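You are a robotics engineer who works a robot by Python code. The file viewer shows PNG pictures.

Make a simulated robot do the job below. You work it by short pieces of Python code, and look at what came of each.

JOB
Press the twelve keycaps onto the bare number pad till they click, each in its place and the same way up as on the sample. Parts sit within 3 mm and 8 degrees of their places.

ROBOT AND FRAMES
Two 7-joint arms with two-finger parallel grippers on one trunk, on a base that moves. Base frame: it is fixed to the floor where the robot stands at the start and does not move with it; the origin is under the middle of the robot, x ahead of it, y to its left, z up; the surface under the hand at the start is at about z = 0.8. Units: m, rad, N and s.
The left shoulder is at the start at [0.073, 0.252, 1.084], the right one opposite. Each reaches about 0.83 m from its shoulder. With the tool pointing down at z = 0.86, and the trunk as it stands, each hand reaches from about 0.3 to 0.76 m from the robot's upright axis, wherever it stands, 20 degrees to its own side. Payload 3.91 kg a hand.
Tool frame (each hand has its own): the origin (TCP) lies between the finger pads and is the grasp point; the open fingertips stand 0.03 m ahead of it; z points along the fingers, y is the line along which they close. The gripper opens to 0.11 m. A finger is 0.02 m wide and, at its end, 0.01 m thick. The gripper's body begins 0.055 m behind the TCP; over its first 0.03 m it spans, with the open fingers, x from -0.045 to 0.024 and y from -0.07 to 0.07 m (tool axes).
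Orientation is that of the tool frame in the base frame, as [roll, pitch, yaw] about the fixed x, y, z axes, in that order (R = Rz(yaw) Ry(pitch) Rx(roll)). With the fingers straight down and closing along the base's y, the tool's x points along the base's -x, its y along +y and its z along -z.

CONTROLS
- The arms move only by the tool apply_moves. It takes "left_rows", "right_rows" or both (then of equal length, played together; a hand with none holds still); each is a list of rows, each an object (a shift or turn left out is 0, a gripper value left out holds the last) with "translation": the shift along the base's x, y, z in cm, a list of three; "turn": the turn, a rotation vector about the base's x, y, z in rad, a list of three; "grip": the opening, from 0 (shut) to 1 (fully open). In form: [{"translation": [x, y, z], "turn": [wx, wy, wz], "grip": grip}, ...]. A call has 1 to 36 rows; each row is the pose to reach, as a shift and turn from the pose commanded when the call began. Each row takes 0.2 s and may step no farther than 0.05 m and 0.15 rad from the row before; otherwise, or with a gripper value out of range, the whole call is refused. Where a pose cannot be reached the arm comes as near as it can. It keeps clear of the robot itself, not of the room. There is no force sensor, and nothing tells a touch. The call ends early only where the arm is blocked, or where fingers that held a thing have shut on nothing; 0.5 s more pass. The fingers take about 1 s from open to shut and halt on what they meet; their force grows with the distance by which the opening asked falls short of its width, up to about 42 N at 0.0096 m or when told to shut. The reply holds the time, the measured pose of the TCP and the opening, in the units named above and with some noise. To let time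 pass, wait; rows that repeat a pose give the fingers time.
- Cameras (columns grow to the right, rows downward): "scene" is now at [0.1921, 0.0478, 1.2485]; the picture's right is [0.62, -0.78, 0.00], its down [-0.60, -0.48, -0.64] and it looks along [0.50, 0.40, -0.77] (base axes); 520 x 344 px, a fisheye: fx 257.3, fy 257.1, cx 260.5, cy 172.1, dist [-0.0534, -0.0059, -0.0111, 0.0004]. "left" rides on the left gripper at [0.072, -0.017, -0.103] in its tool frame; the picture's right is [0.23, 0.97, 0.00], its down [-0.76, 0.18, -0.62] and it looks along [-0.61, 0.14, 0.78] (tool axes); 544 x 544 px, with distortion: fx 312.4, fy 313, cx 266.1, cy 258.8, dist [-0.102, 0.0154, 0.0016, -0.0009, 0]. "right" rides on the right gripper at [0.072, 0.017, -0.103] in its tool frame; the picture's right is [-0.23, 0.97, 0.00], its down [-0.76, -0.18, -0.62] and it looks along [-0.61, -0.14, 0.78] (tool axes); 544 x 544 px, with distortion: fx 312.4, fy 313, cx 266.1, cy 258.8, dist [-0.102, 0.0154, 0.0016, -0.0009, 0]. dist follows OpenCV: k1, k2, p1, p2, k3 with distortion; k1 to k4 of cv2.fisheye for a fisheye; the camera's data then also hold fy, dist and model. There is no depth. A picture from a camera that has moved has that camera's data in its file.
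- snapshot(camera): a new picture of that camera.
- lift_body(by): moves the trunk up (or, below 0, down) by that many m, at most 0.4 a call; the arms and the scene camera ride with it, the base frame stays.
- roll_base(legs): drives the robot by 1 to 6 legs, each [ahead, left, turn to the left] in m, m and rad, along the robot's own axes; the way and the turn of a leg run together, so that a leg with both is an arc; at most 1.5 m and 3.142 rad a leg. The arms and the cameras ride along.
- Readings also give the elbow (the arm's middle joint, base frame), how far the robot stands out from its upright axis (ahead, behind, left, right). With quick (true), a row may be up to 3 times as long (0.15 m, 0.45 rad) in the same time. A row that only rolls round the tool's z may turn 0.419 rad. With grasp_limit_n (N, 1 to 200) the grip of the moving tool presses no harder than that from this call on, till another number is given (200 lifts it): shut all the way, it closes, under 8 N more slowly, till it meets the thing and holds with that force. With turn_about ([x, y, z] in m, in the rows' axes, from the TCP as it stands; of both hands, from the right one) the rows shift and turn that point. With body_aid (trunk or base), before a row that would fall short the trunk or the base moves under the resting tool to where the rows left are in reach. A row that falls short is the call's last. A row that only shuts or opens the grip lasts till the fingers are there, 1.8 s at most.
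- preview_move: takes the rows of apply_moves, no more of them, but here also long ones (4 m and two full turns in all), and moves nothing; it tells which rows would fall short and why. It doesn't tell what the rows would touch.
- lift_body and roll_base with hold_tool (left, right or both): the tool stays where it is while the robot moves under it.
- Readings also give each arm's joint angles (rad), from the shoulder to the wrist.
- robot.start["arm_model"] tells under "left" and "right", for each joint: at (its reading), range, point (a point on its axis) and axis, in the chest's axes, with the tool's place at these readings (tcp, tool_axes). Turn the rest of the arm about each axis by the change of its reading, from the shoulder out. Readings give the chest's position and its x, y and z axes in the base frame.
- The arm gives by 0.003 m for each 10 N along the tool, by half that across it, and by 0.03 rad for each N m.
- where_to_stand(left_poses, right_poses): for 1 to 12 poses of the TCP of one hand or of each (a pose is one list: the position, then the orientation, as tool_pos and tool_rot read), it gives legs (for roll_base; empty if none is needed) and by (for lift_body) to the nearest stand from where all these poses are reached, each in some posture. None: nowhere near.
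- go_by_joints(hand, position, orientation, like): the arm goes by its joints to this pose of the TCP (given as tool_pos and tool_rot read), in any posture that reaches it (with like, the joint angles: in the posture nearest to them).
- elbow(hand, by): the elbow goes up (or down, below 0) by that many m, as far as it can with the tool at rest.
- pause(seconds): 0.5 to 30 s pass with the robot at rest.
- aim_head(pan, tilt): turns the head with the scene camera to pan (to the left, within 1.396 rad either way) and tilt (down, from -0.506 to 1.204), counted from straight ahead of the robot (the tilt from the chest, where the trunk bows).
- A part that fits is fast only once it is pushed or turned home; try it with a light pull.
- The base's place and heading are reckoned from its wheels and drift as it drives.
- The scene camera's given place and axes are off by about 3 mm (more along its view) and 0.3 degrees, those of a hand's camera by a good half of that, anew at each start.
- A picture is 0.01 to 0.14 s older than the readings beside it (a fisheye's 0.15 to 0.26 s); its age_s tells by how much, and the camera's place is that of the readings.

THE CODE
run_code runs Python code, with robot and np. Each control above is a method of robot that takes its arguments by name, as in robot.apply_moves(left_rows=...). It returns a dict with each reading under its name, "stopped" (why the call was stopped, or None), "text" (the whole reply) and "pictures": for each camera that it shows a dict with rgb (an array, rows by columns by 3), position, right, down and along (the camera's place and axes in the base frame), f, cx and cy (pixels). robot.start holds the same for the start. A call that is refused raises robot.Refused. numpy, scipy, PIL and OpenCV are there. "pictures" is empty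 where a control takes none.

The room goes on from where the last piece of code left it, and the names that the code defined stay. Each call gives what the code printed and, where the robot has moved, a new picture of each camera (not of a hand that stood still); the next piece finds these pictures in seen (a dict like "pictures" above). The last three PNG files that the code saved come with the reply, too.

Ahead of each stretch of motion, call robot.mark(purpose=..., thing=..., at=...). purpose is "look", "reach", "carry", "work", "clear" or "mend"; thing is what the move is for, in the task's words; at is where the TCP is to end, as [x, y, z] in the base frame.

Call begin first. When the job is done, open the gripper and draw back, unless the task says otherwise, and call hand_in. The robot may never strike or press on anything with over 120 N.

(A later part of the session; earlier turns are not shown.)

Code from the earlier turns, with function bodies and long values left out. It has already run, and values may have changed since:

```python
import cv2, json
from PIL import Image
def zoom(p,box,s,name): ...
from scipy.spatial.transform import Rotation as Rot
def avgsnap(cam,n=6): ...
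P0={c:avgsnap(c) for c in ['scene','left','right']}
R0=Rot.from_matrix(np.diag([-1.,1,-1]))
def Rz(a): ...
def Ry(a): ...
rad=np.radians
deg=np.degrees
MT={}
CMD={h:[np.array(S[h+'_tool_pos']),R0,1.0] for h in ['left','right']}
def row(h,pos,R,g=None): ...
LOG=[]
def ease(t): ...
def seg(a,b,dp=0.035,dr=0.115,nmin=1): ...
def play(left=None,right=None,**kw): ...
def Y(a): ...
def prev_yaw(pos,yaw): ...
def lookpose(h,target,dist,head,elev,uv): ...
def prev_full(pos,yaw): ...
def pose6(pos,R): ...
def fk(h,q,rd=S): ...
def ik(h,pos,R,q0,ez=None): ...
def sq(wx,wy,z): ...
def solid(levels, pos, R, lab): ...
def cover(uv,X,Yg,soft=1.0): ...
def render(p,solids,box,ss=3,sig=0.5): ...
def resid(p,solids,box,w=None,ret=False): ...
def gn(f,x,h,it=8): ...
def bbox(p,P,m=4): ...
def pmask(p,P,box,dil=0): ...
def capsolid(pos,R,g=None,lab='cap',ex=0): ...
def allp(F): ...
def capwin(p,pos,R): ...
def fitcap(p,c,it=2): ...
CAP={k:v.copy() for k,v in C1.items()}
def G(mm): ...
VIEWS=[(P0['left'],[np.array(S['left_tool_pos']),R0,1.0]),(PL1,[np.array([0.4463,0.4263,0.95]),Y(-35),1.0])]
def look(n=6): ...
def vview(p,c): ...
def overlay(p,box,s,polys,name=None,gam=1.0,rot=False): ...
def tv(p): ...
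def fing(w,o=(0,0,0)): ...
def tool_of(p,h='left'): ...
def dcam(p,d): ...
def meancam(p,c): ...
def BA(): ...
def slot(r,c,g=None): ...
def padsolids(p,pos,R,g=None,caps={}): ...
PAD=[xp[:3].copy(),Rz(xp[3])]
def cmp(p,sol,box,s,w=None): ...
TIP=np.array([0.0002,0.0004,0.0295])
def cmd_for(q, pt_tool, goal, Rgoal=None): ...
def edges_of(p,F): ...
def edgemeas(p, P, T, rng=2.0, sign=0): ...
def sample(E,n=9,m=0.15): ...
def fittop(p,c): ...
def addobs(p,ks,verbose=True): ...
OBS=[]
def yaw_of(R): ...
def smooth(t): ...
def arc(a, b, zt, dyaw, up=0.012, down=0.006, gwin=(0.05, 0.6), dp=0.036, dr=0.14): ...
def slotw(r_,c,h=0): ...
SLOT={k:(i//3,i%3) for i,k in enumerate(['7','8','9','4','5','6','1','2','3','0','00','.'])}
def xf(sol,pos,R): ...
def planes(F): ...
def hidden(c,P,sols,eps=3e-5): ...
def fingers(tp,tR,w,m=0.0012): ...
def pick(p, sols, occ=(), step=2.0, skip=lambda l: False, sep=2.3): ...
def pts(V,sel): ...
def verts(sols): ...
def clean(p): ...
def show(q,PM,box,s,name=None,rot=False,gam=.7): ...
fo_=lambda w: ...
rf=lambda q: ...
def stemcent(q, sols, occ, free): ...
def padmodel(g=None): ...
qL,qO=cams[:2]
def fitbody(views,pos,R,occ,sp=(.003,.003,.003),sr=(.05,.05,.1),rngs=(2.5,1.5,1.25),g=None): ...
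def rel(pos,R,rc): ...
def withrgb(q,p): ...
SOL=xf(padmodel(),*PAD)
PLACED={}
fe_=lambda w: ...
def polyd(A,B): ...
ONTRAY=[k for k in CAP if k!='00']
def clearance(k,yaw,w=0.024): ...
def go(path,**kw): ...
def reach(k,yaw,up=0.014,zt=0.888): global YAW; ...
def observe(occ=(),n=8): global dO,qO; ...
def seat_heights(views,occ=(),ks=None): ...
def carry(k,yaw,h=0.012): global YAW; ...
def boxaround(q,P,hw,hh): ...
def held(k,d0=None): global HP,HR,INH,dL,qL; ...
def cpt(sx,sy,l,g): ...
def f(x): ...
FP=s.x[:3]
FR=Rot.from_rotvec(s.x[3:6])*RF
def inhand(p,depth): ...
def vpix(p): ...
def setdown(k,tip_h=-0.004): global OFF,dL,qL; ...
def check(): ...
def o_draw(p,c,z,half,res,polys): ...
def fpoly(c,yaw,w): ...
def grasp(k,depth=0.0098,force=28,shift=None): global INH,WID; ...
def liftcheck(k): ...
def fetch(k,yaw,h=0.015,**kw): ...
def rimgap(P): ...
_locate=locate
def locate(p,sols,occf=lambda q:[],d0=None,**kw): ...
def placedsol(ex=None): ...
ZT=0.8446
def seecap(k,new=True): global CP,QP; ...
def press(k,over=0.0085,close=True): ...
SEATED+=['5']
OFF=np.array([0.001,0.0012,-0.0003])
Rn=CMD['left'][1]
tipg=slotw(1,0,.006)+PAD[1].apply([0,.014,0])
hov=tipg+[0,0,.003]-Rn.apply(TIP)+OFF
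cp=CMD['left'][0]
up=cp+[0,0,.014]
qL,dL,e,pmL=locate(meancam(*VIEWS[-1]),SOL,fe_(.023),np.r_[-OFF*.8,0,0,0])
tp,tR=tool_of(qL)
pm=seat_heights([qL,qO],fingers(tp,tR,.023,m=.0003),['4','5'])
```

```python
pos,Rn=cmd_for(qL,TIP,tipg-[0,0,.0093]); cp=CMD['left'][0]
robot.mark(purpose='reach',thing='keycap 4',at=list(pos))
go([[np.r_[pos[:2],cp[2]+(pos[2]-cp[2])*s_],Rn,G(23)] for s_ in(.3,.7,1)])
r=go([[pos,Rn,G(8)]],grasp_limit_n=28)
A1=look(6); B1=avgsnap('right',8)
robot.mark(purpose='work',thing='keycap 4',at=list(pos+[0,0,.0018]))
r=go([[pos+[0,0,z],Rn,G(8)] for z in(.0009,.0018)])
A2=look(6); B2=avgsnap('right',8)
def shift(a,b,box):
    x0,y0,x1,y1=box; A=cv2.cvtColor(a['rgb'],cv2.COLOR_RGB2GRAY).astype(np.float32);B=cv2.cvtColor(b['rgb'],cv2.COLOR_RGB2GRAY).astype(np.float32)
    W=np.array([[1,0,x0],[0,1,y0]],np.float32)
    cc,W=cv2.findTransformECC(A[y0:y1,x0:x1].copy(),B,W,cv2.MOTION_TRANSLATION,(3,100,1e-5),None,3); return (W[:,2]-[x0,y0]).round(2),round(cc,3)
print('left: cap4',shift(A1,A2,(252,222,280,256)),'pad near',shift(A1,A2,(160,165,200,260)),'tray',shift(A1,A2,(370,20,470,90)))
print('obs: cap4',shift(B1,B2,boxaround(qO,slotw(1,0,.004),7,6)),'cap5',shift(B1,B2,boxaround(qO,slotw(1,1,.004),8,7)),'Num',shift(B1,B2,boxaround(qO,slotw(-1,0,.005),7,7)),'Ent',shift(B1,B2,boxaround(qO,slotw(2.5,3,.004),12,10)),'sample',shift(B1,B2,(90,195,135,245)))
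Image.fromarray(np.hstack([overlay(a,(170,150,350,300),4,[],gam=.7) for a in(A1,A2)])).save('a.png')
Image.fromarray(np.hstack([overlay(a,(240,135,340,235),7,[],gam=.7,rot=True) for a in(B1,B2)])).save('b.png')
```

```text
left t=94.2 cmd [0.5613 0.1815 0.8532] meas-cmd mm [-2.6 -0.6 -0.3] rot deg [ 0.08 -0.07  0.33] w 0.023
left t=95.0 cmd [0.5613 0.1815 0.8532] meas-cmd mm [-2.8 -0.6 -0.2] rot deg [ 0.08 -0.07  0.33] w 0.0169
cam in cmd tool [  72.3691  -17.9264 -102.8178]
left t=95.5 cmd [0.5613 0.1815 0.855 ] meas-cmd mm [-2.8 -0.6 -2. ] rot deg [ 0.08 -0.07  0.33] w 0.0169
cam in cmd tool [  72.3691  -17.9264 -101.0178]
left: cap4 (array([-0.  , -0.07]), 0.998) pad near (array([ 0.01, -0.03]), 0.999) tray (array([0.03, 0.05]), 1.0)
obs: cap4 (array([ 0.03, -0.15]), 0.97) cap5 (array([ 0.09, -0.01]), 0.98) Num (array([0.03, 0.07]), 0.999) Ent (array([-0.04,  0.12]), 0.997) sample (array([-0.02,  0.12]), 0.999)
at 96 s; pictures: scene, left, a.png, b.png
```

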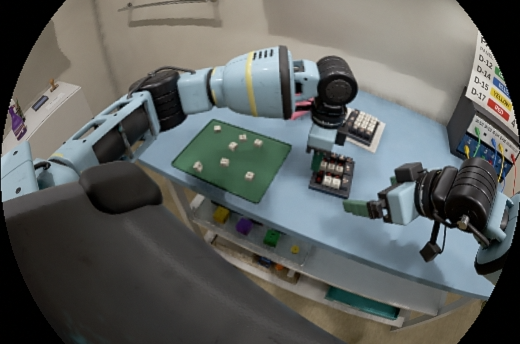

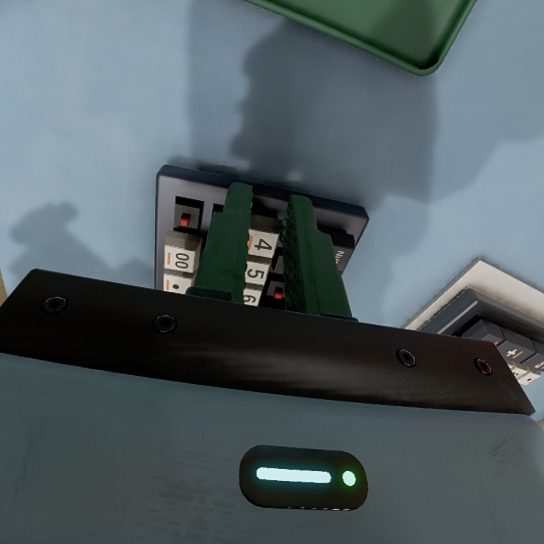

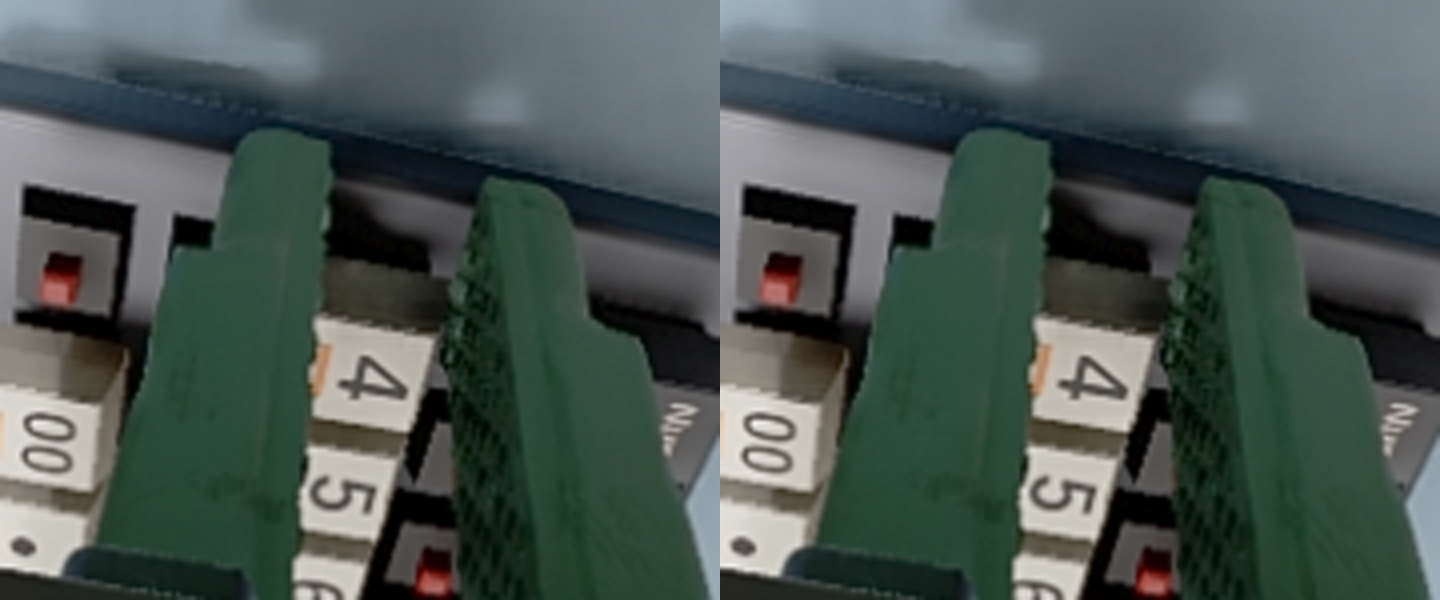

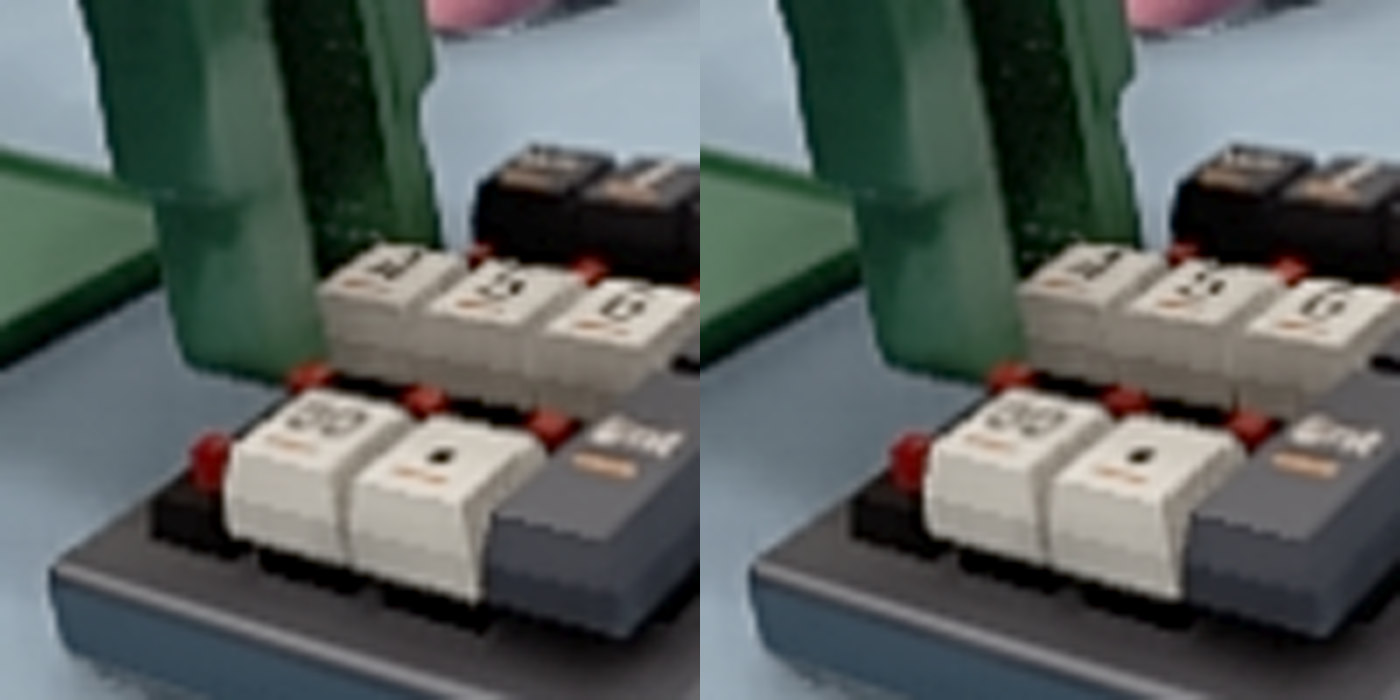

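```python
SEATED+=['4']
# refine the fallen cap from three views
def ba_cam(i):
    global OBS
    keep=OBS; OBS=keep[:i]+keep[i+1:]+[keep[i]]; q=BA(); OBS=keep; return q
for i,(p_,o_) in enumerate(OBS): print(i,p_['position'],list(o_))
fv=[ba_cam(i) for i in(9,10,13)]
FP2,FR2,e,pm=fitbody(fv,FP,FR,[],sr=(.05,.05,.1)); print(FP2,FR2.as_matrix(),e)
Image.fromarray(np.hstack([show(v,m_,boxaround(v,FP2+FR2.apply([0,0,-.005]),35,35),6) for v,m_ in zip(fv,pm)])).save('a.png')
zc=FR2.apply([0,0,1]); HD=deg(np.arctan2(-zc[1],-zc[0])); print(HD,deg(np.arcsin(zc[2])))
AL=46; Rg=Rz(rad(HD))*Ry(rad(-AL))*R0
tipF=FP2+FR2.apply([0.003,0,-0.011+0.0035]); posF=tipF-Rg.apply(TIP)
cor_=np.array([posF+Rg.apply([sx*.01,sy*.0215,.0295]) for sx in(1,-1) for sy in(1,-1)]); print(tipF,cor_,[rimgap(c_[None]) for c_ in cor_])
hovF=posF+[0,0,.02]-Rg.apply([0,0,.006])
cp,Rn,g=CMD['left']
p1=[[cp,Rn,G(24)]]+arc([cp,Rn,G(24)],[hovF,Rg,G(24)],0.89,HD+72.1,up=.016,down=0,dp=0.028)
lift=np.array([0.44,0.41,0.86]); Rr=Rz(rad(HD+180))*Ry(rad(56))*R0
p2=[[posF,Rg,G(24)],[lift-Rg.apply(TIP),Rg,G(24)]]+[[lift-Rg.apply(TIP),Rg*Rz(-rad(a)),G(24)] for a in(45,90,135,180)]+[[np.array([.43,.405,.8145])-Rr.apply(TIP),Rr,G(24)]]
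print(len(p1),robot.preview_move(left_rows=[row('left',*w) for w in p1+p2])['text'])
print(max((a[1]*b[1].inv()).magnitude() for a,b in zip(p1,p1[1:])))
q_=np.array([1.6,1.3,-1.1,2.1,1.45,-1.5,-0.4])
for w in p2:
    q_,e,el=ik('left',w[0],w[1],q_,1.03); print(q_.round(2),round(e,4),el)
```

```text
0 [0.2895 0.3992 1.1834] ['7', '6', '3', '4', '2', '00', '1', '8', '9', '0', '.']
1 [0.3784 0.4536 1.0528] ['7', '6', '3', '4', '2', '5', '00', '1', '9', '0', '.']
2 [0.3778 0.4491 0.96  ] ['00', '6', '0', '.', '1']
3 [0.3768 0.448  0.949 ] ['7', '6', '0', '.', '1']
4 [0.3767 0.4479 0.9438] ['6', '0', '.', '1']
5 [0.3776 0.4485 0.944 ] ['6', '0', '.', '1']
6 [0.3765 0.4503 0.9508] ['6', '0', '.', '1']
7 [0.3765 0.4492 0.9395] ['6', '0', '.', '1']
8 [0.4616 0.416  0.9565] ['6', '5', '1', '8', '0']
9 [0.4714 0.385  0.988 ] ['6', '1', '3', '4', '5']
10 [0.4331 0.4865 0.9568] ['6', '2', '5']
11 [0.4331 0.4875 0.9379] ['2', '5', '1', '7']
12 [0.433  0.4868 0.942 ] ['2', '5', '1', '7']
13 [0.34   0.3591 0.956 ] ['2', '.']
14 [0.5408 0.3605 0.9568] ['3', '4', '2', '5', '1']
z 0.8155834019339019 rms 0.69431967135344 last d [-1.3 -0.3 -0.3 -1.  -0.4  2.7]
z 0.8155834019161674 rms 0.6943196707979985 last d [-0.9 -0.1 -0.6 -2.1  3.6 -1.7]
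z 0.815583401947081 rms 0.6943196713088167 last d [-0.4  0.  -0.1  0.9 -0.6 -4.8]
[0.3908 0.397  0.812 ] [[-0.1303  0.8874 -0.4421]
 [ 0.2536  0.4609  0.8504]
 [ 0.9585 -0.0013 -0.2851]] 0.15
-62.52984474031432 -16.566319818082036
[0.3937 0.3914 0.817 ] [[0.4093 0.4072 0.8099]
 [0.3711 0.3874 0.8099]
 [0.4157 0.3949 0.8243]
 [0.3775 0.375  0.8243]] [np.float64(37.6), np.float64(-3.8), np.float64(41.4), np.float64(-0.1)]
15 left hand would fall short: row 21, 22 (row 21: joint 7 at its end (1 is at the shoulder); short by 0.0 m and 0.942 rad; another posture of the arm reaches the last pose; with body_aid the robot looks for a place from which the rows are in reach)
0.0769892199537252
[ 2.63  1.85 -2.34  2.03  2.06 -0.93 -1.15] 0.0 [0.0218 0.5777 1.0312]
[ 2.97  1.77 -2.52  1.89  2.09 -1.06 -1.09] 0.0 [0.0606 0.5818 1.0328]
[ 2.97  1.77 -2.52  1.89  2.09 -1.06 -0.31] 0.0 [0.0606 0.5818 1.0328]
[ 2.97  1.77 -2.52  1.89  2.09 -1.06  0.48] 0.0 [0.0605 0.5818 1.0328]
[ 2.97  1.77 -2.52  1.89  2.09 -1.06  1.26] 0.0 [0.0605 0.5818 1.0327]
[ 2.97  1.77 -2.52  1.89  2.09 -1.06  2.05] 0.0 [0.0605 0.5818 1.0327]
[ 2.75  1.74 -2.57  1.81  2.44 -0.87  1.64] 0.0002 [0.0559 0.5827 1.0405]
at 96 s; pictures: scene, a.png
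```

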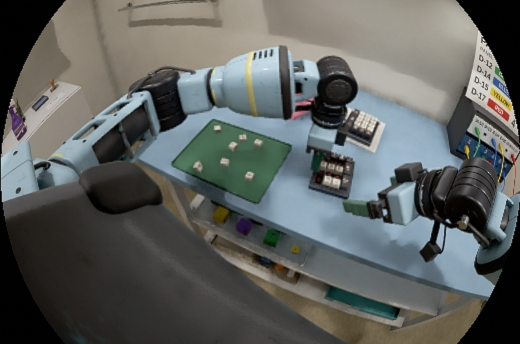

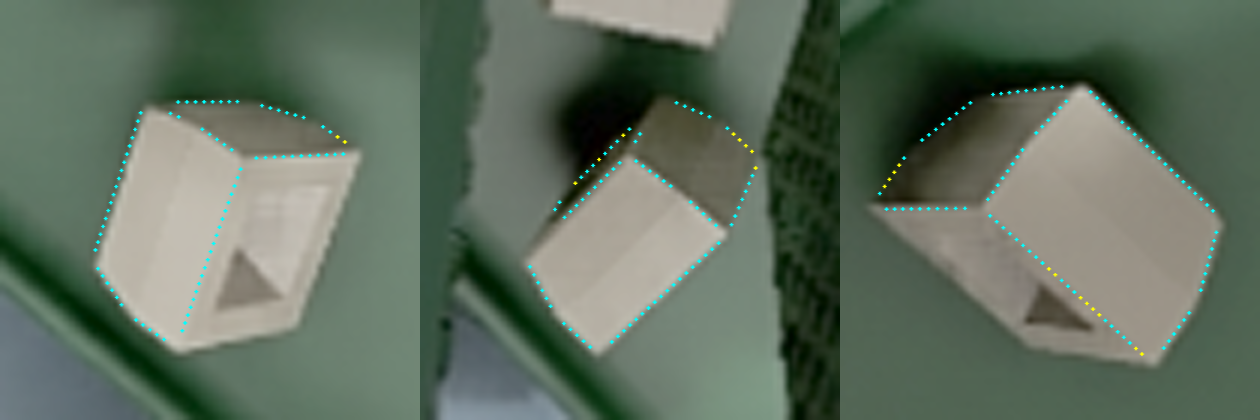

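```python
def rows_unwrapped(path):
    rows=[row('left',*w) for w in path]; prev=np.zeros(3)
    for r_ in rows:
        v=np.array(r_['turn']); n=np.linalg.norm(v)
        if n>1e-6:
            alt=v*(1-2*np.pi/n)
            if np.linalg.norm(alt-prev)<np.linalg.norm(v-prev): v=alt
        r_['turn']=list(map(float,v)); prev=v
    return rows
for sg in(1,-1):
    p2=[[posF,Rg,G(24)],[lift-Rg.apply(TIP),Rg,G(24)]]+[[lift-Rg.apply(TIP),Rg*Rz(-sg*rad(a)),G(24)] for a in range(15,181,15)]+[[np.array([.43,.405,.8145])-Rr.apply(TIP),Rr,G(24)]]
    print(sg,robot.preview_move(left_rows=rows_unwrapped(p1+p2))['text'])
for w in p1: print((w[0]+w[1].apply(TIP)).round(3),'cam',(w[0]+w[1].apply(MT['left'][0])).round(3))
zoom(P0['scene'],(70,0,200,100),7,'a.png'); zoom(P0['scene'],(360,0,520,180),5,'b.png')
```

```text
1 every row is in reach
-1 left hand would fall short: row 25, 26, 27, 28, 29, 30 (row 25: joint 1, 7 at its end (1 is at the shoulder); short by 0.002 m and 0.157 rad; another posture of the arm reaches the last pose; with body_aid the robot looks for a place from which the rows are in reach)
[0.562 0.182 0.825] cam [0.523 0.245 0.958]
[0.562 0.182 0.835] cam [0.523 0.245 0.967]
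[0.558 0.187 0.848] cam [0.518 0.251 0.979]
[0.544 0.204 0.855] cam [0.499 0.277 0.98 ]
[0.528 0.224 0.858] cam [0.478 0.304 0.977]
[0.512 0.244 0.86 ] cam [0.457 0.331 0.972]
[0.496 0.264 0.862] cam [0.436 0.357 0.966]
[0.48  0.284 0.863] cam [0.416 0.383 0.958]
[0.464 0.304 0.863] cam [0.396 0.408 0.949]
[0.448 0.324 0.863] cam [0.376 0.433 0.939]
[0.432 0.344 0.861] cam [0.357 0.457 0.928]
[0.416 0.364 0.859] cam [0.338 0.481 0.915]
[0.402 0.382 0.854] cam [0.322 0.501 0.902]
[0.394 0.392 0.848] cam [0.312 0.512 0.89 ]
[0.392 0.395 0.841] cam [0.309 0.516 0.882]
at 96 s; pictures: scene, a.png, b.png
```

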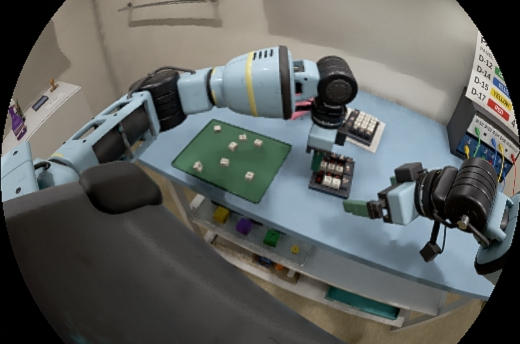

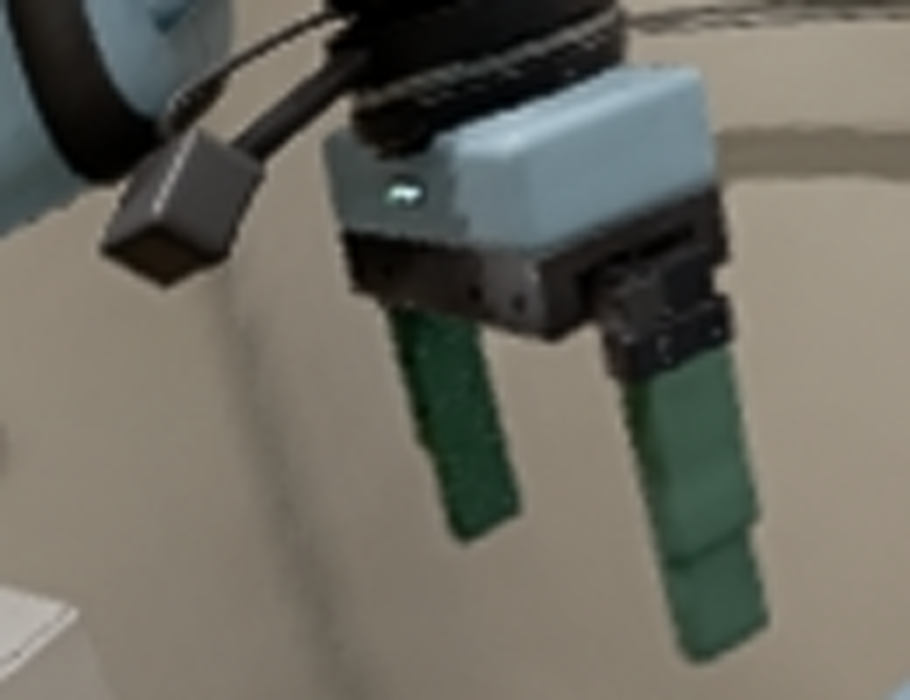

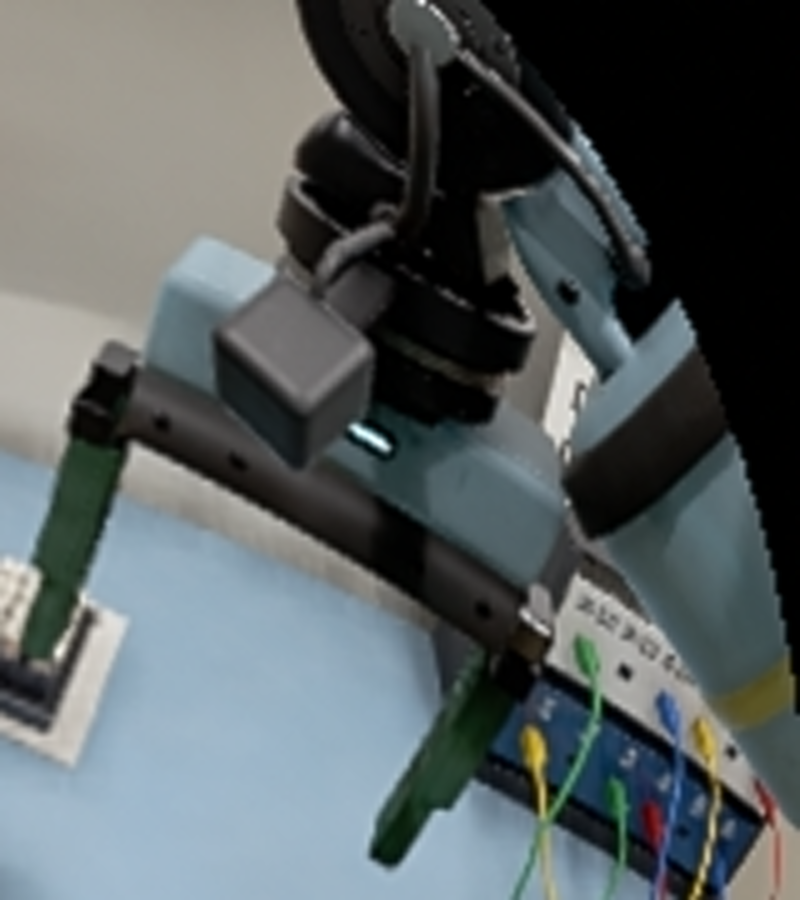

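```python
robot.mark(purpose='mend',thing='keycap 0',at=list(posF))
r=go(p1); print(r['left_joint angles'],r['left_elbow']); YAW=HD
check()
look(8); q=meancam(*VIEWS[-1])
fsol=[capsolid(FP2,FR2,lab='w')]+[capsolid(CAP[k][:3],Rz(rad(CAP[k][3])),lab='w') for k in ONTRAY]
QG,d_,e,pm=_locate(q,fsol,lambda q:fingers(*tool_of(q),.024,.002),sp=.001,rngs=(4,3,2,1.5)); print(d_*1e3,e)
tp,tR=tool_of(QG); print('tip-goal',(tp+tR.apply(TIP)-tipF)*1e3,deg((tR*Rg.inv()).as_rotvec()))
show(QG,[pm],(60,110,360,290),4,'a.png',True)
```

```text
left t=99.2 cmd [0.3816 0.4138 0.8618] meas-cmd mm [ 0.1  0.2 -0.4] rot deg [0.05 0.   0.07] w 0.0239
[1.415, 1.806, -1.29, 2.047, 2.405, -0.745, -1.365] [0.0404, 0.5828, 1.1193]
observer [ 0.  -0.5 -0.1  0.7  0.2  0.6] (281, 570, 0.14)
00 [-0.01  0.    0.11] [ 0.  -0.1  0. ] 0.18
6 [ 0.01 -0.01  0.16] [-0.  -0.1  0. ] 0.12
. [ 0.02 -0.03  0.18] [-0.  -0.1  0.1] 0.17
5 [-0.01  0.01  0.01] [ 0. -0.  0.] 0.15
4 [-0.01  0.   -0.08] [-0. -0.  0.] 0.13
cam in cmd tool [  72.6004  -16.9413 -103.4096]
[ 0.4165 -0.1945  0.2978 -2.261   0.3438 -0.5369] (214, 312, 0.25)
tip-goal [-1.6371  3.9426 24.9735] [-0.2585 -0.0405  0.042 ]
at 99 s; pictures: scene, left, b.png, a.png
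```

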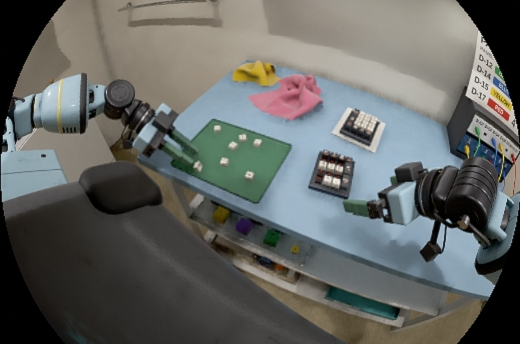

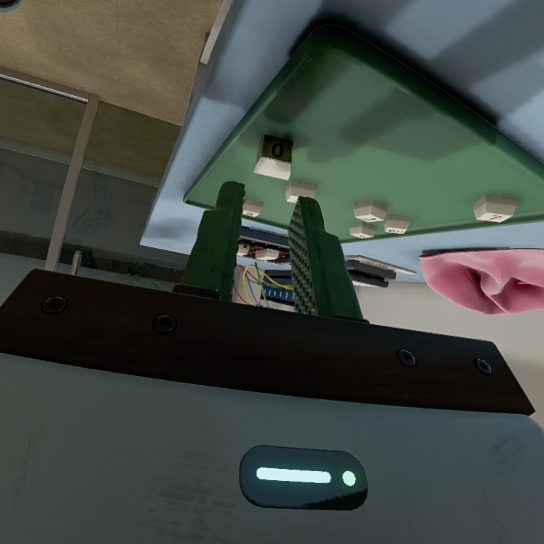

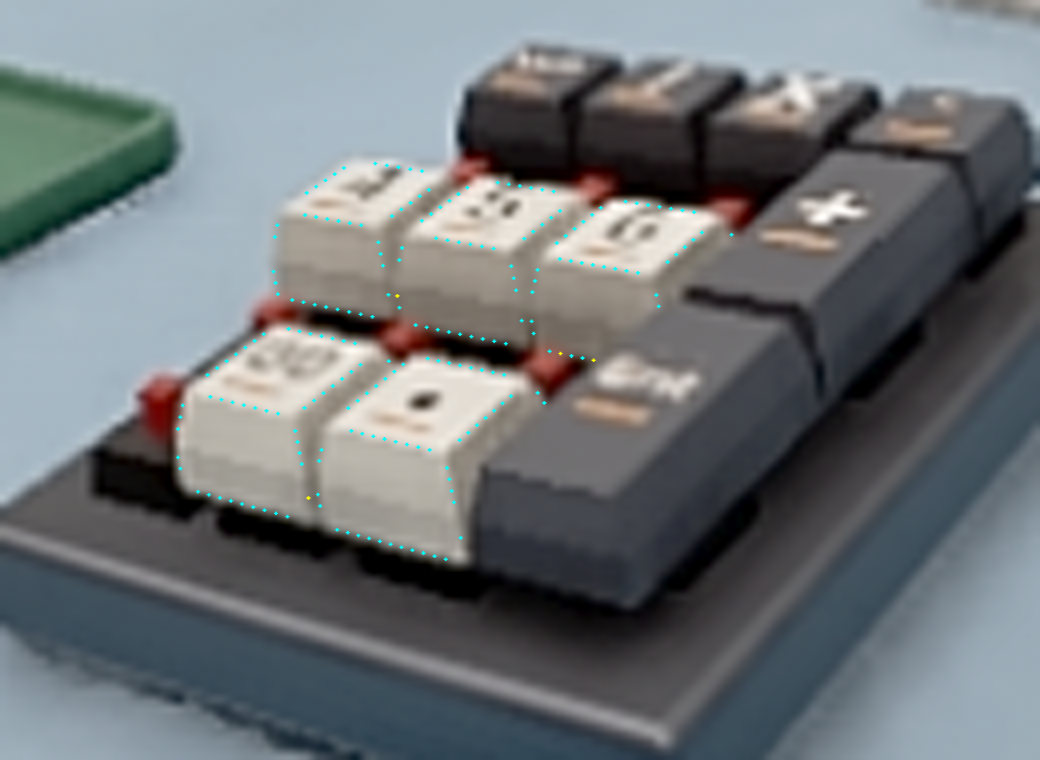

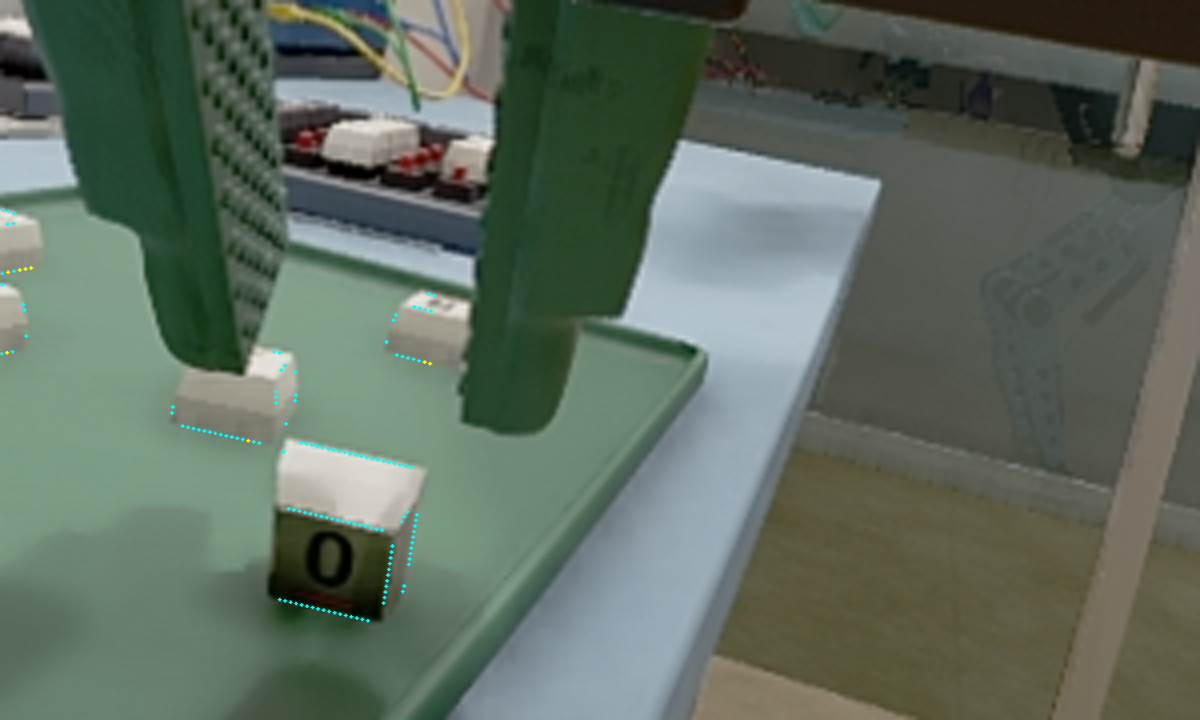

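```python
pos,Rn=cmd_for(QG,TIP,tipF-[0,0,.0005]); cp=CMD['left'][0]
robot.mark(purpose='mend',thing='keycap 0',at=list(pos))
go([[cp+(pos-cp)*s_,Rn,G(23)] for s_ in(.3,.65,.9,1)])
Pa=look(4)
r=go([[pos,Rn,G(8)]],grasp_limit_n=28); Pb=look(4); ims=[Pa,Pb]
if 0.016<r['left_gripper_width']<0.018:
    r=go([[pos+[0,0,z],Rn,G(8)] for z in(.0015,.004)]); ims.append(look(4))
    print(shift(ims[1],ims[2],(250,180,280,215)))
Image.fromarray(np.hstack([overlay(a,(200,145,330,265),4,[],gam=.7,rot=True) for a in ims])).save('a.png')
```

```text
left t=100.2 cmd [0.3832 0.4098 0.8363] meas-cmd mm [-0.9 -0.6  1.9] rot deg [0.01 0.08 0.04] w 0.0239
cam in cmd tool [  71.5312  -17.8666 -102.984 ]
left t=100.8 cmd [0.3832 0.4098 0.8363] meas-cmd mm [-0.9 -0.4  1.8] rot deg [-0.17  0.3  -0.02] w 0.0172
cam in cmd tool [  72.1735  -17.0965 -103.2173]
left t=101.6 cmd [0.3832 0.4098 0.8403] meas-cmd mm [ 0.7 -1.3  1.3] rot deg [-0.06  0.22 -0.07] w 0.0172
cam in cmd tool [  72.2232  -16.5783 -101.5413]
(array([0.17, 0.31]), 0.994)
at 102 s; pictures: scene, left, a.png
```

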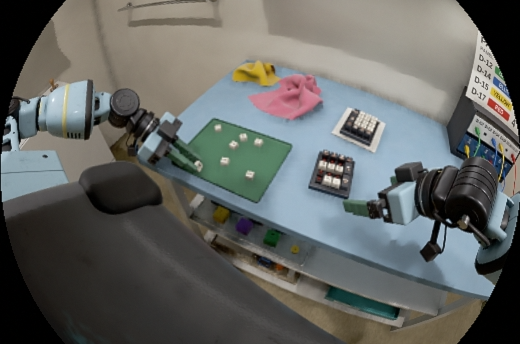

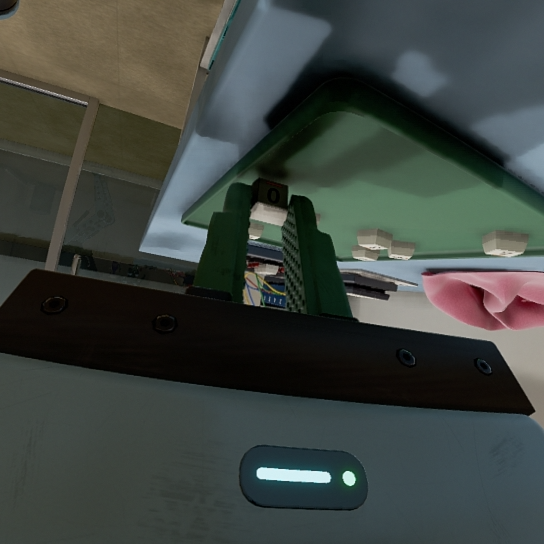

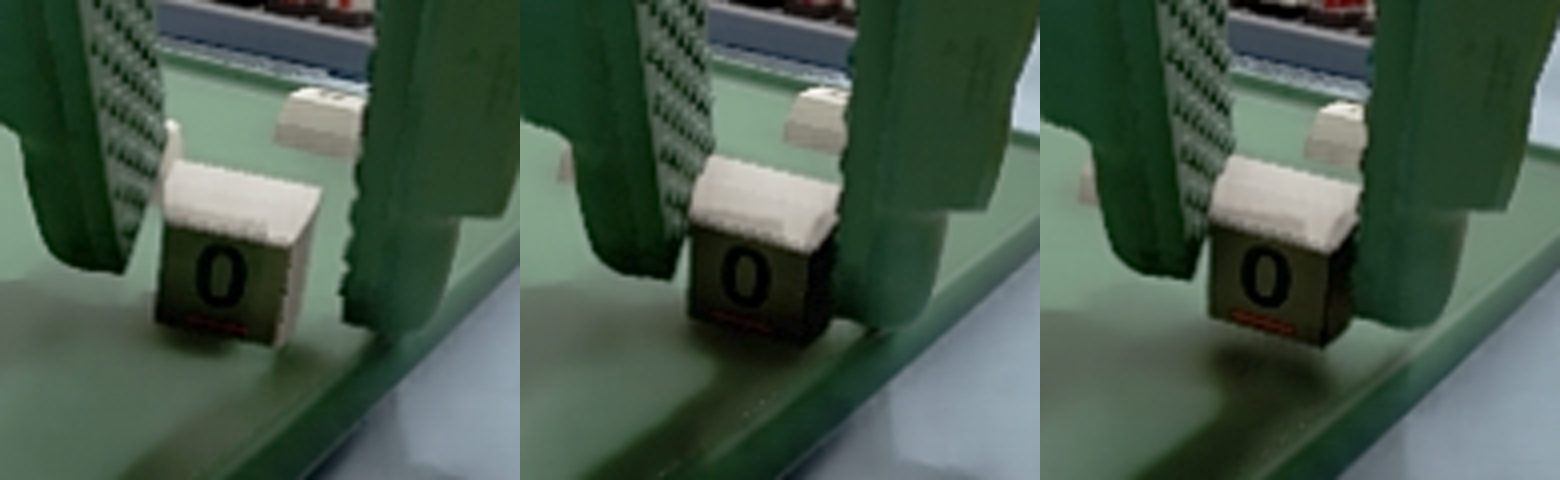

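```python
q=vview(*VIEWS[-1]); tp,tR=tool_of(q)
p0=tp+tR.apply(TIP)+(FP2-tipF); 
c_,R_,e,pm=fitbody([q],p0,FR2,fingers(tp,tR,.0172,m=.0003),sp=(.001,.001,.002),sr=(.08,.08,.1),rngs=(3.5,2.5,1.5,1.25))
print((c_-p0)*1e3,deg((R_*FR2.inv()).as_rotvec()),e); show(q,pm[0],(220,160,320,245),9,'a.png',True)
cin=tR.inv().apply(c_-tp); Rin=tR.inv()*R_
cp,Rn,g=CMD['left']; tip0=cp+Rn.apply(TIP); tip1=np.array([0.432,0.412,0.8042+0.0083+0.0015])
path=[[cp+[0.002,0.001,.006],Rn,g],[cp+[0.007,0.004,.010],Rn,g]]
N=25
for i in range(1,N+1):
    t=i/N; s_=0.75*t+0.25*smooth(t); tilt=46+10*smooth((t-.6)/.4)
    R=Rz(rad(HD))*Ry(rad(-tilt))*R0*Rz(-np.pi*s_)
    a=tip0+[0.007,0.004,.010]; tip=a+(np.r_[tip1[:2],a[2]]-a)*min(1,t*2.5)*(2-min(1,t*2.5)); tip[2]=a[2]+(tip1[2]+.007-a[2])*smooth((t-.75)/.25)
    path.append([tip-R.apply(TIP),R,g])
body=np.array([[x,y,-.055] for x in(-.045,.024) for y in(-.07,.07)]); ftip=np.array([[x,y,.0295] for x in(-.01,.01) for y in(-.019,.019)])
for w,w0 in zip(path,[CMD['left']]+path):
    print(round((w[1]*w0[1].inv()).magnitude(),3),*[round(((w[0]+w[1].apply(P))[:,2].min()-.8042)*1e3) for P in(body,ftip,allp(capsolid(cin,Rin)))],end=' | ')
print('cap up',(path[-1][1]*Rin).apply([0,0,1]))
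print(robot.preview_move(left_rows=rows_unwrapped(path))['text'])
```

```text
[ 0.4599  0.7262 -0.4396] [-5.2781 -3.604  -7.3492] 0.1
0.0 63 14 9 | 0.0 67 18 13 | 0.098 62 17 13 | 0.105 57 16 12 | 0.111 52 15 12 | 0.117 48 13 12 | 0.122 43 12 12 | 0.127 39 12 11 | 0.13 36 11 11 | 0.134 34 11 11 | 0.137 32 10 11 | 0.139 31 10 11 | 0.14 32 11 11 | 0.141 33 12 11 | 0.141 32 12 12 | 0.141 28 11 12 | 0.14 26 10 12 | 0.139 24 10 13 | 0.137 22 10 13 | 0.135 21 10 14 | 0.133 20 11 15 | 0.129 19 10 15 | 0.125 19 9 14 | 0.119 19 8 13 | 0.113 20 8 12 | 0.106 22 8 11 | 0.098 27 8 11 | cap up [-0.0232 -0.226   0.9738]
every row is in reach
at 102 s; pictures: scene, a.png
```

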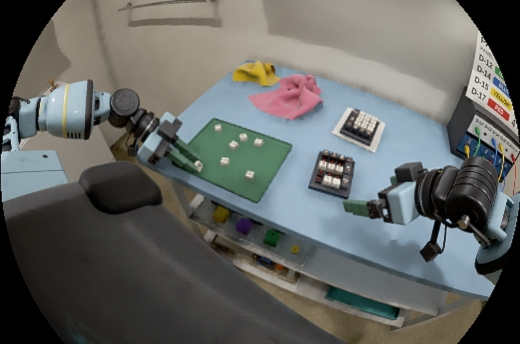

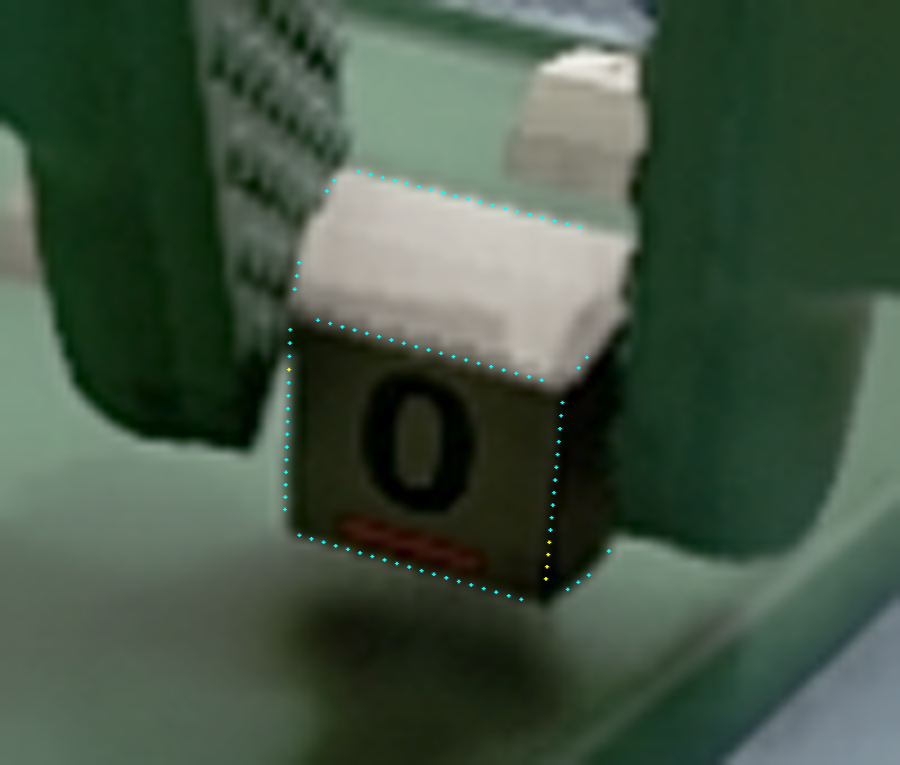

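```python
def go(path,**kw):
    while path:
        part,path=path[:36],path[36:]; rows=rows_unwrapped(part)
        t=robot.preview_move(left_rows=rows)['text']
        if not t.startswith('every'): raise RuntimeError(t)
        r=robot.apply_moves(left_rows=rows,**kw); h='left'
        CMD[h]=[np.array(part[-1][0],float),part[-1][1],part[-1][2]]; LOG.append((h,list(CMD[h]),r))
        m=np.array(r[h+'_tool_pos']); Rm=Rot.from_euler('xyz',r[h+'_tool_rot'])
        print(f"t={r['time_s']} cmd {CMD[h][0]} meas-cmd {((m-CMD[h][0])*1e3).round(1)} {deg((Rm*CMD[h][1].inv()).as_rotvec()).round(2)} w {r[h+'_gripper_width']}")
        if r['stopped']: print(r['text']); raise RuntimeError('stopped')
    return r
robot.mark(purpose='mend',thing='keycap 0',at=list(path[-1][0]))
r=go(path); YAW=HD+180; print(r['left_joint angles'])
look(6); q=meancam(*VIEWS[-1])
QG,d_,e,pm=_locate(q,fsol[1:],lambda q:fingers(*tool_of(q),.017,.003),sp=.001,rngs=(3,2,1.5)); print(d_*1e3,e)
tp,tR=tool_of(QG); print('lowest finger corner',((tp+tR.apply(ftip))[:,2].min()-.8045)*1e3)
c_,R_,e,pm2=fitbody([QG],tp+tR.apply(cin),tR*Rin,fingers(tp,tR,.0172,m=.0003),sp=(.001,.001,.002),sr=(.08,.08,.1)); print(c_,R_.apply([0,0,1]),e)
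show(QG,[pm]+pm2[0],(120,0,420,280),4,'a.png')
```

```text
t=107.4 cmd [0.421  0.434  0.8373] meas-cmd [-0.9  0.  -0.3] [-0.03  0.11 -0.09] w 0.0172
[1.1, 1.677, -1.082, 1.801, 2.772, -0.787, 1.391]
cam in cmd tool [  71.6652  -15.4724 -103.6431]
[-2.1912 -1.0724  0.1005  2.6991  0.7818  8.2822] (433, 502, 0.2)
lowest finger corner 7.91687895780635
[0.4302 0.4082 0.8293] [-0.0029 -0.1795  0.9837] 0.11
at 107 s; pictures: scene, left, a.png
```

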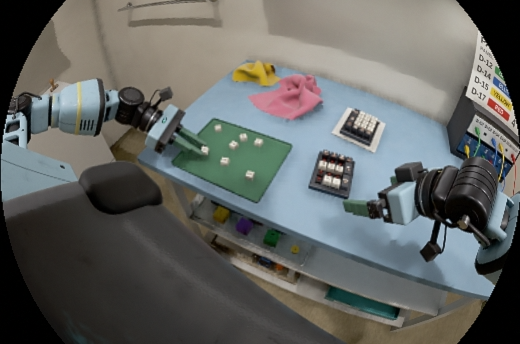

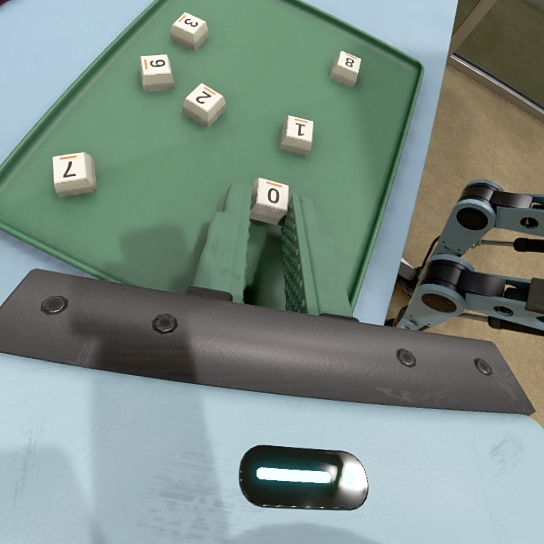

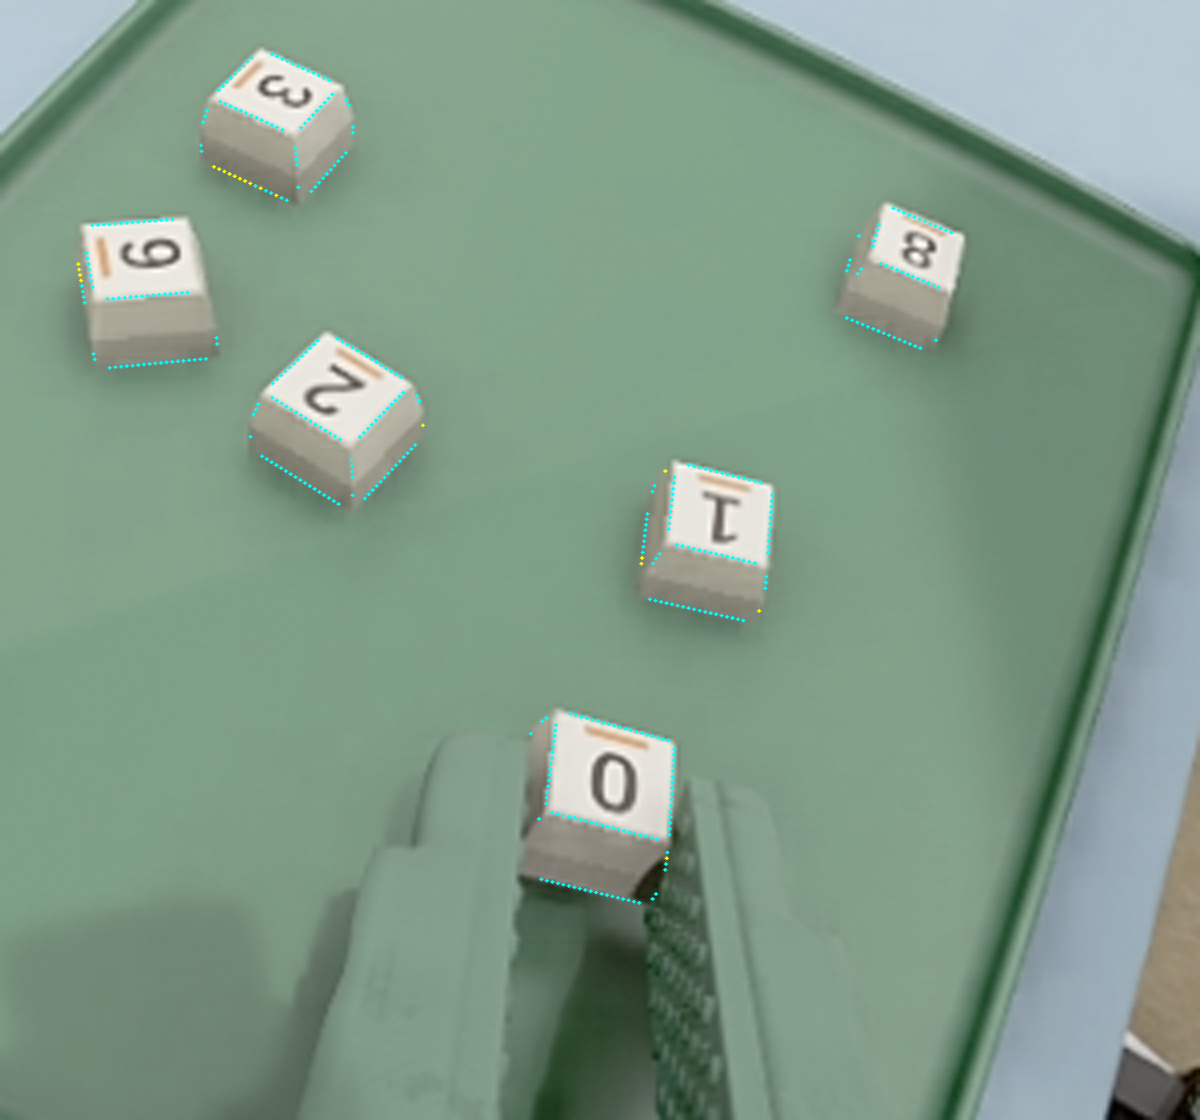

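```python
cp,Rn,g=CMD['left']; pos=cp-[0,0,.0068]
robot.mark(purpose='mend',thing='keycap 0',at=list(pos))
go([[cp-[0,0,.004],Rn,g],[pos,Rn,g]])
go([[pos,Rn,G(25)]])
look(6); q=meancam(*VIEWS[-1])
QG,d_,e,pm=_locate(q,fsol[1:],lambda q:fingers(*tool_of(q),.025,.003),d0=d_,sp=.001,rngs=(3,2,1.5)); tp,tR=tool_of(QG)
c0,e=fitcap(QG,np.r_[c_[:2]+[0,.001],CAP['1'][2],117],3); print(c0,e,fittop(QG,c0))
overlay(QG,(200,140,340,260),7,[P for P,l in capsolid(c0[:3],Rz(rad(c0[3])))],'a.png',gam=.7);
```

```text
t=108.2 cmd [0.421  0.434  0.8305] meas-cmd [-0.5 -1.4 -0.1] [-0.    0.06 -0.11] w 0.0172
t=108.8 cmd [0.421  0.434  0.8305] meas-cmd [-0.4 -1.3 -0.1] [ 0.06  0.05 -0.01] w 0.0252
cam in cmd tool [  73.4641  -16.7891 -102.9432]
[  0.4321   0.409    0.8156 118.3002] 9.774786008739236 (array([  0.432 ,   0.409 ,   0.8156, 118.217 ]), np.float64(14.879365994148763), np.float64(0.22576236648350456))
at 109 s; pictures: scene, left, a.png
```

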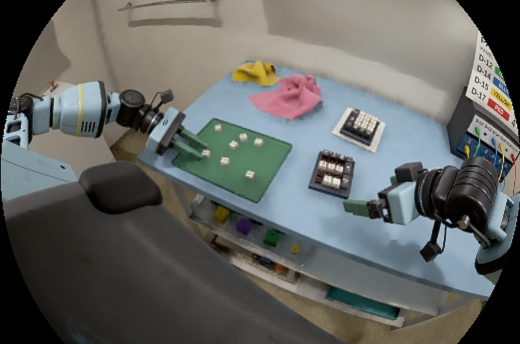

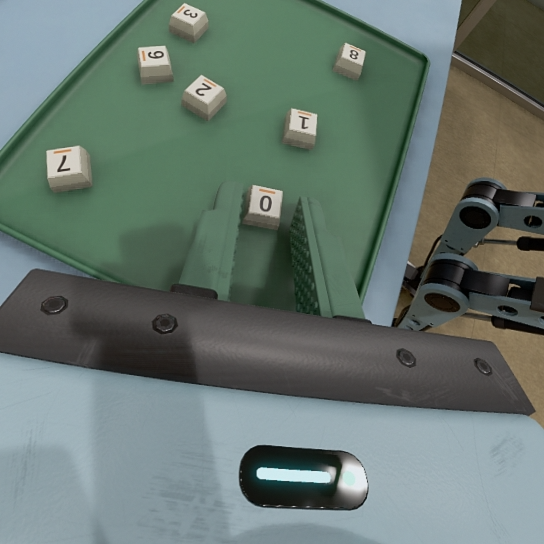

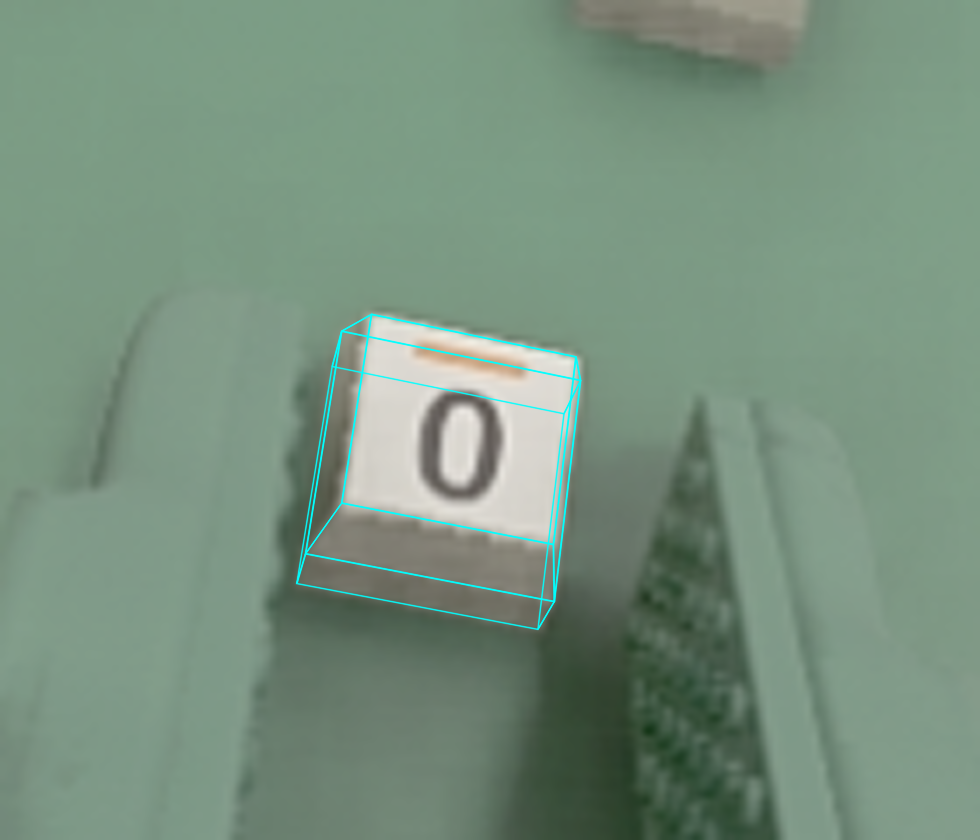

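```python
CAP['0']=np.array([0.4320,0.4090,0.8156,118.2]); ONTRAY.append('0')
cp,Rn,g=CMD['left']; tip0=cp+Rn.apply(TIP); tip1=np.array([0.4325,0.4095,0.8246])
path=[[cp+[0,0,z],Rn,g] for z in(.007,.018)]; N=15
for i in range(1,N+1):
    t=i/N; s_=0.75*t+0.25*smooth(t)
    R=Rz(rad(HD))*Ry(rad(-56*(1-s_)))*R0*Rz(-rad(180+(28.2-HD-180)*s_))
    tip=tip0+(tip1-tip0)*s_; tip[2]=(tip0[2]+.024)*(1-s_**2)+tip1[2]*s_**2
    path.append([tip-R.apply(TIP),R,g])
ft2=ftip*[1,23/19,1]
print([(round((w[1]*w0[1].inv()).magnitude(),3),round(((w[0]+w[1].apply(ft2))[:,2].min()-.8156)*1e3)) for w,w0 in zip(path,[CMD['left']]+path)])
robot.mark(purpose='mend',thing='keycap 0',at=list(path[-1][0]))
r=go(path); YAW=28.2; print(r['left_joint angles'],yaw_of(CMD['left'][1]))
seecap('0')
```

```text
[(0.0, -3), (0.0, 8), (0.098, 13), (0.108, 12), (0.117, 11), (0.125, 10), (0.13, 9), (0.135, 9), (0.137, 8), (0.138, 8), (0.137, 8), (0.135, 9), (0.13, 9), (0.125, 9), (0.117, 9), (0.108, 9), (0.098, 9)]
t=112.6 cmd [0.4329 0.4092 0.8541] meas-cmd [-0.4  1.   0.7] [ 0.11 -0.01  0.2 ] w 0.0252
[1.393, 1.312, -0.88, 2.014, 1.414, -1.635, 1.131] 28.200000000000006
cam in cmd tool [  73.3977  -16.9724 -103.3   ]
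[  0.4341   0.4097   0.8156 117.4982] 11.266469846095413 [  0.4341   0.4094   0.8156 116.943 ] 14.823024061120357 0.26601979010684207
tip-cap mm [-1.6 -0.   9.5] dyaw -0.7
at 113 s; pictures: scene, left, a.png
```

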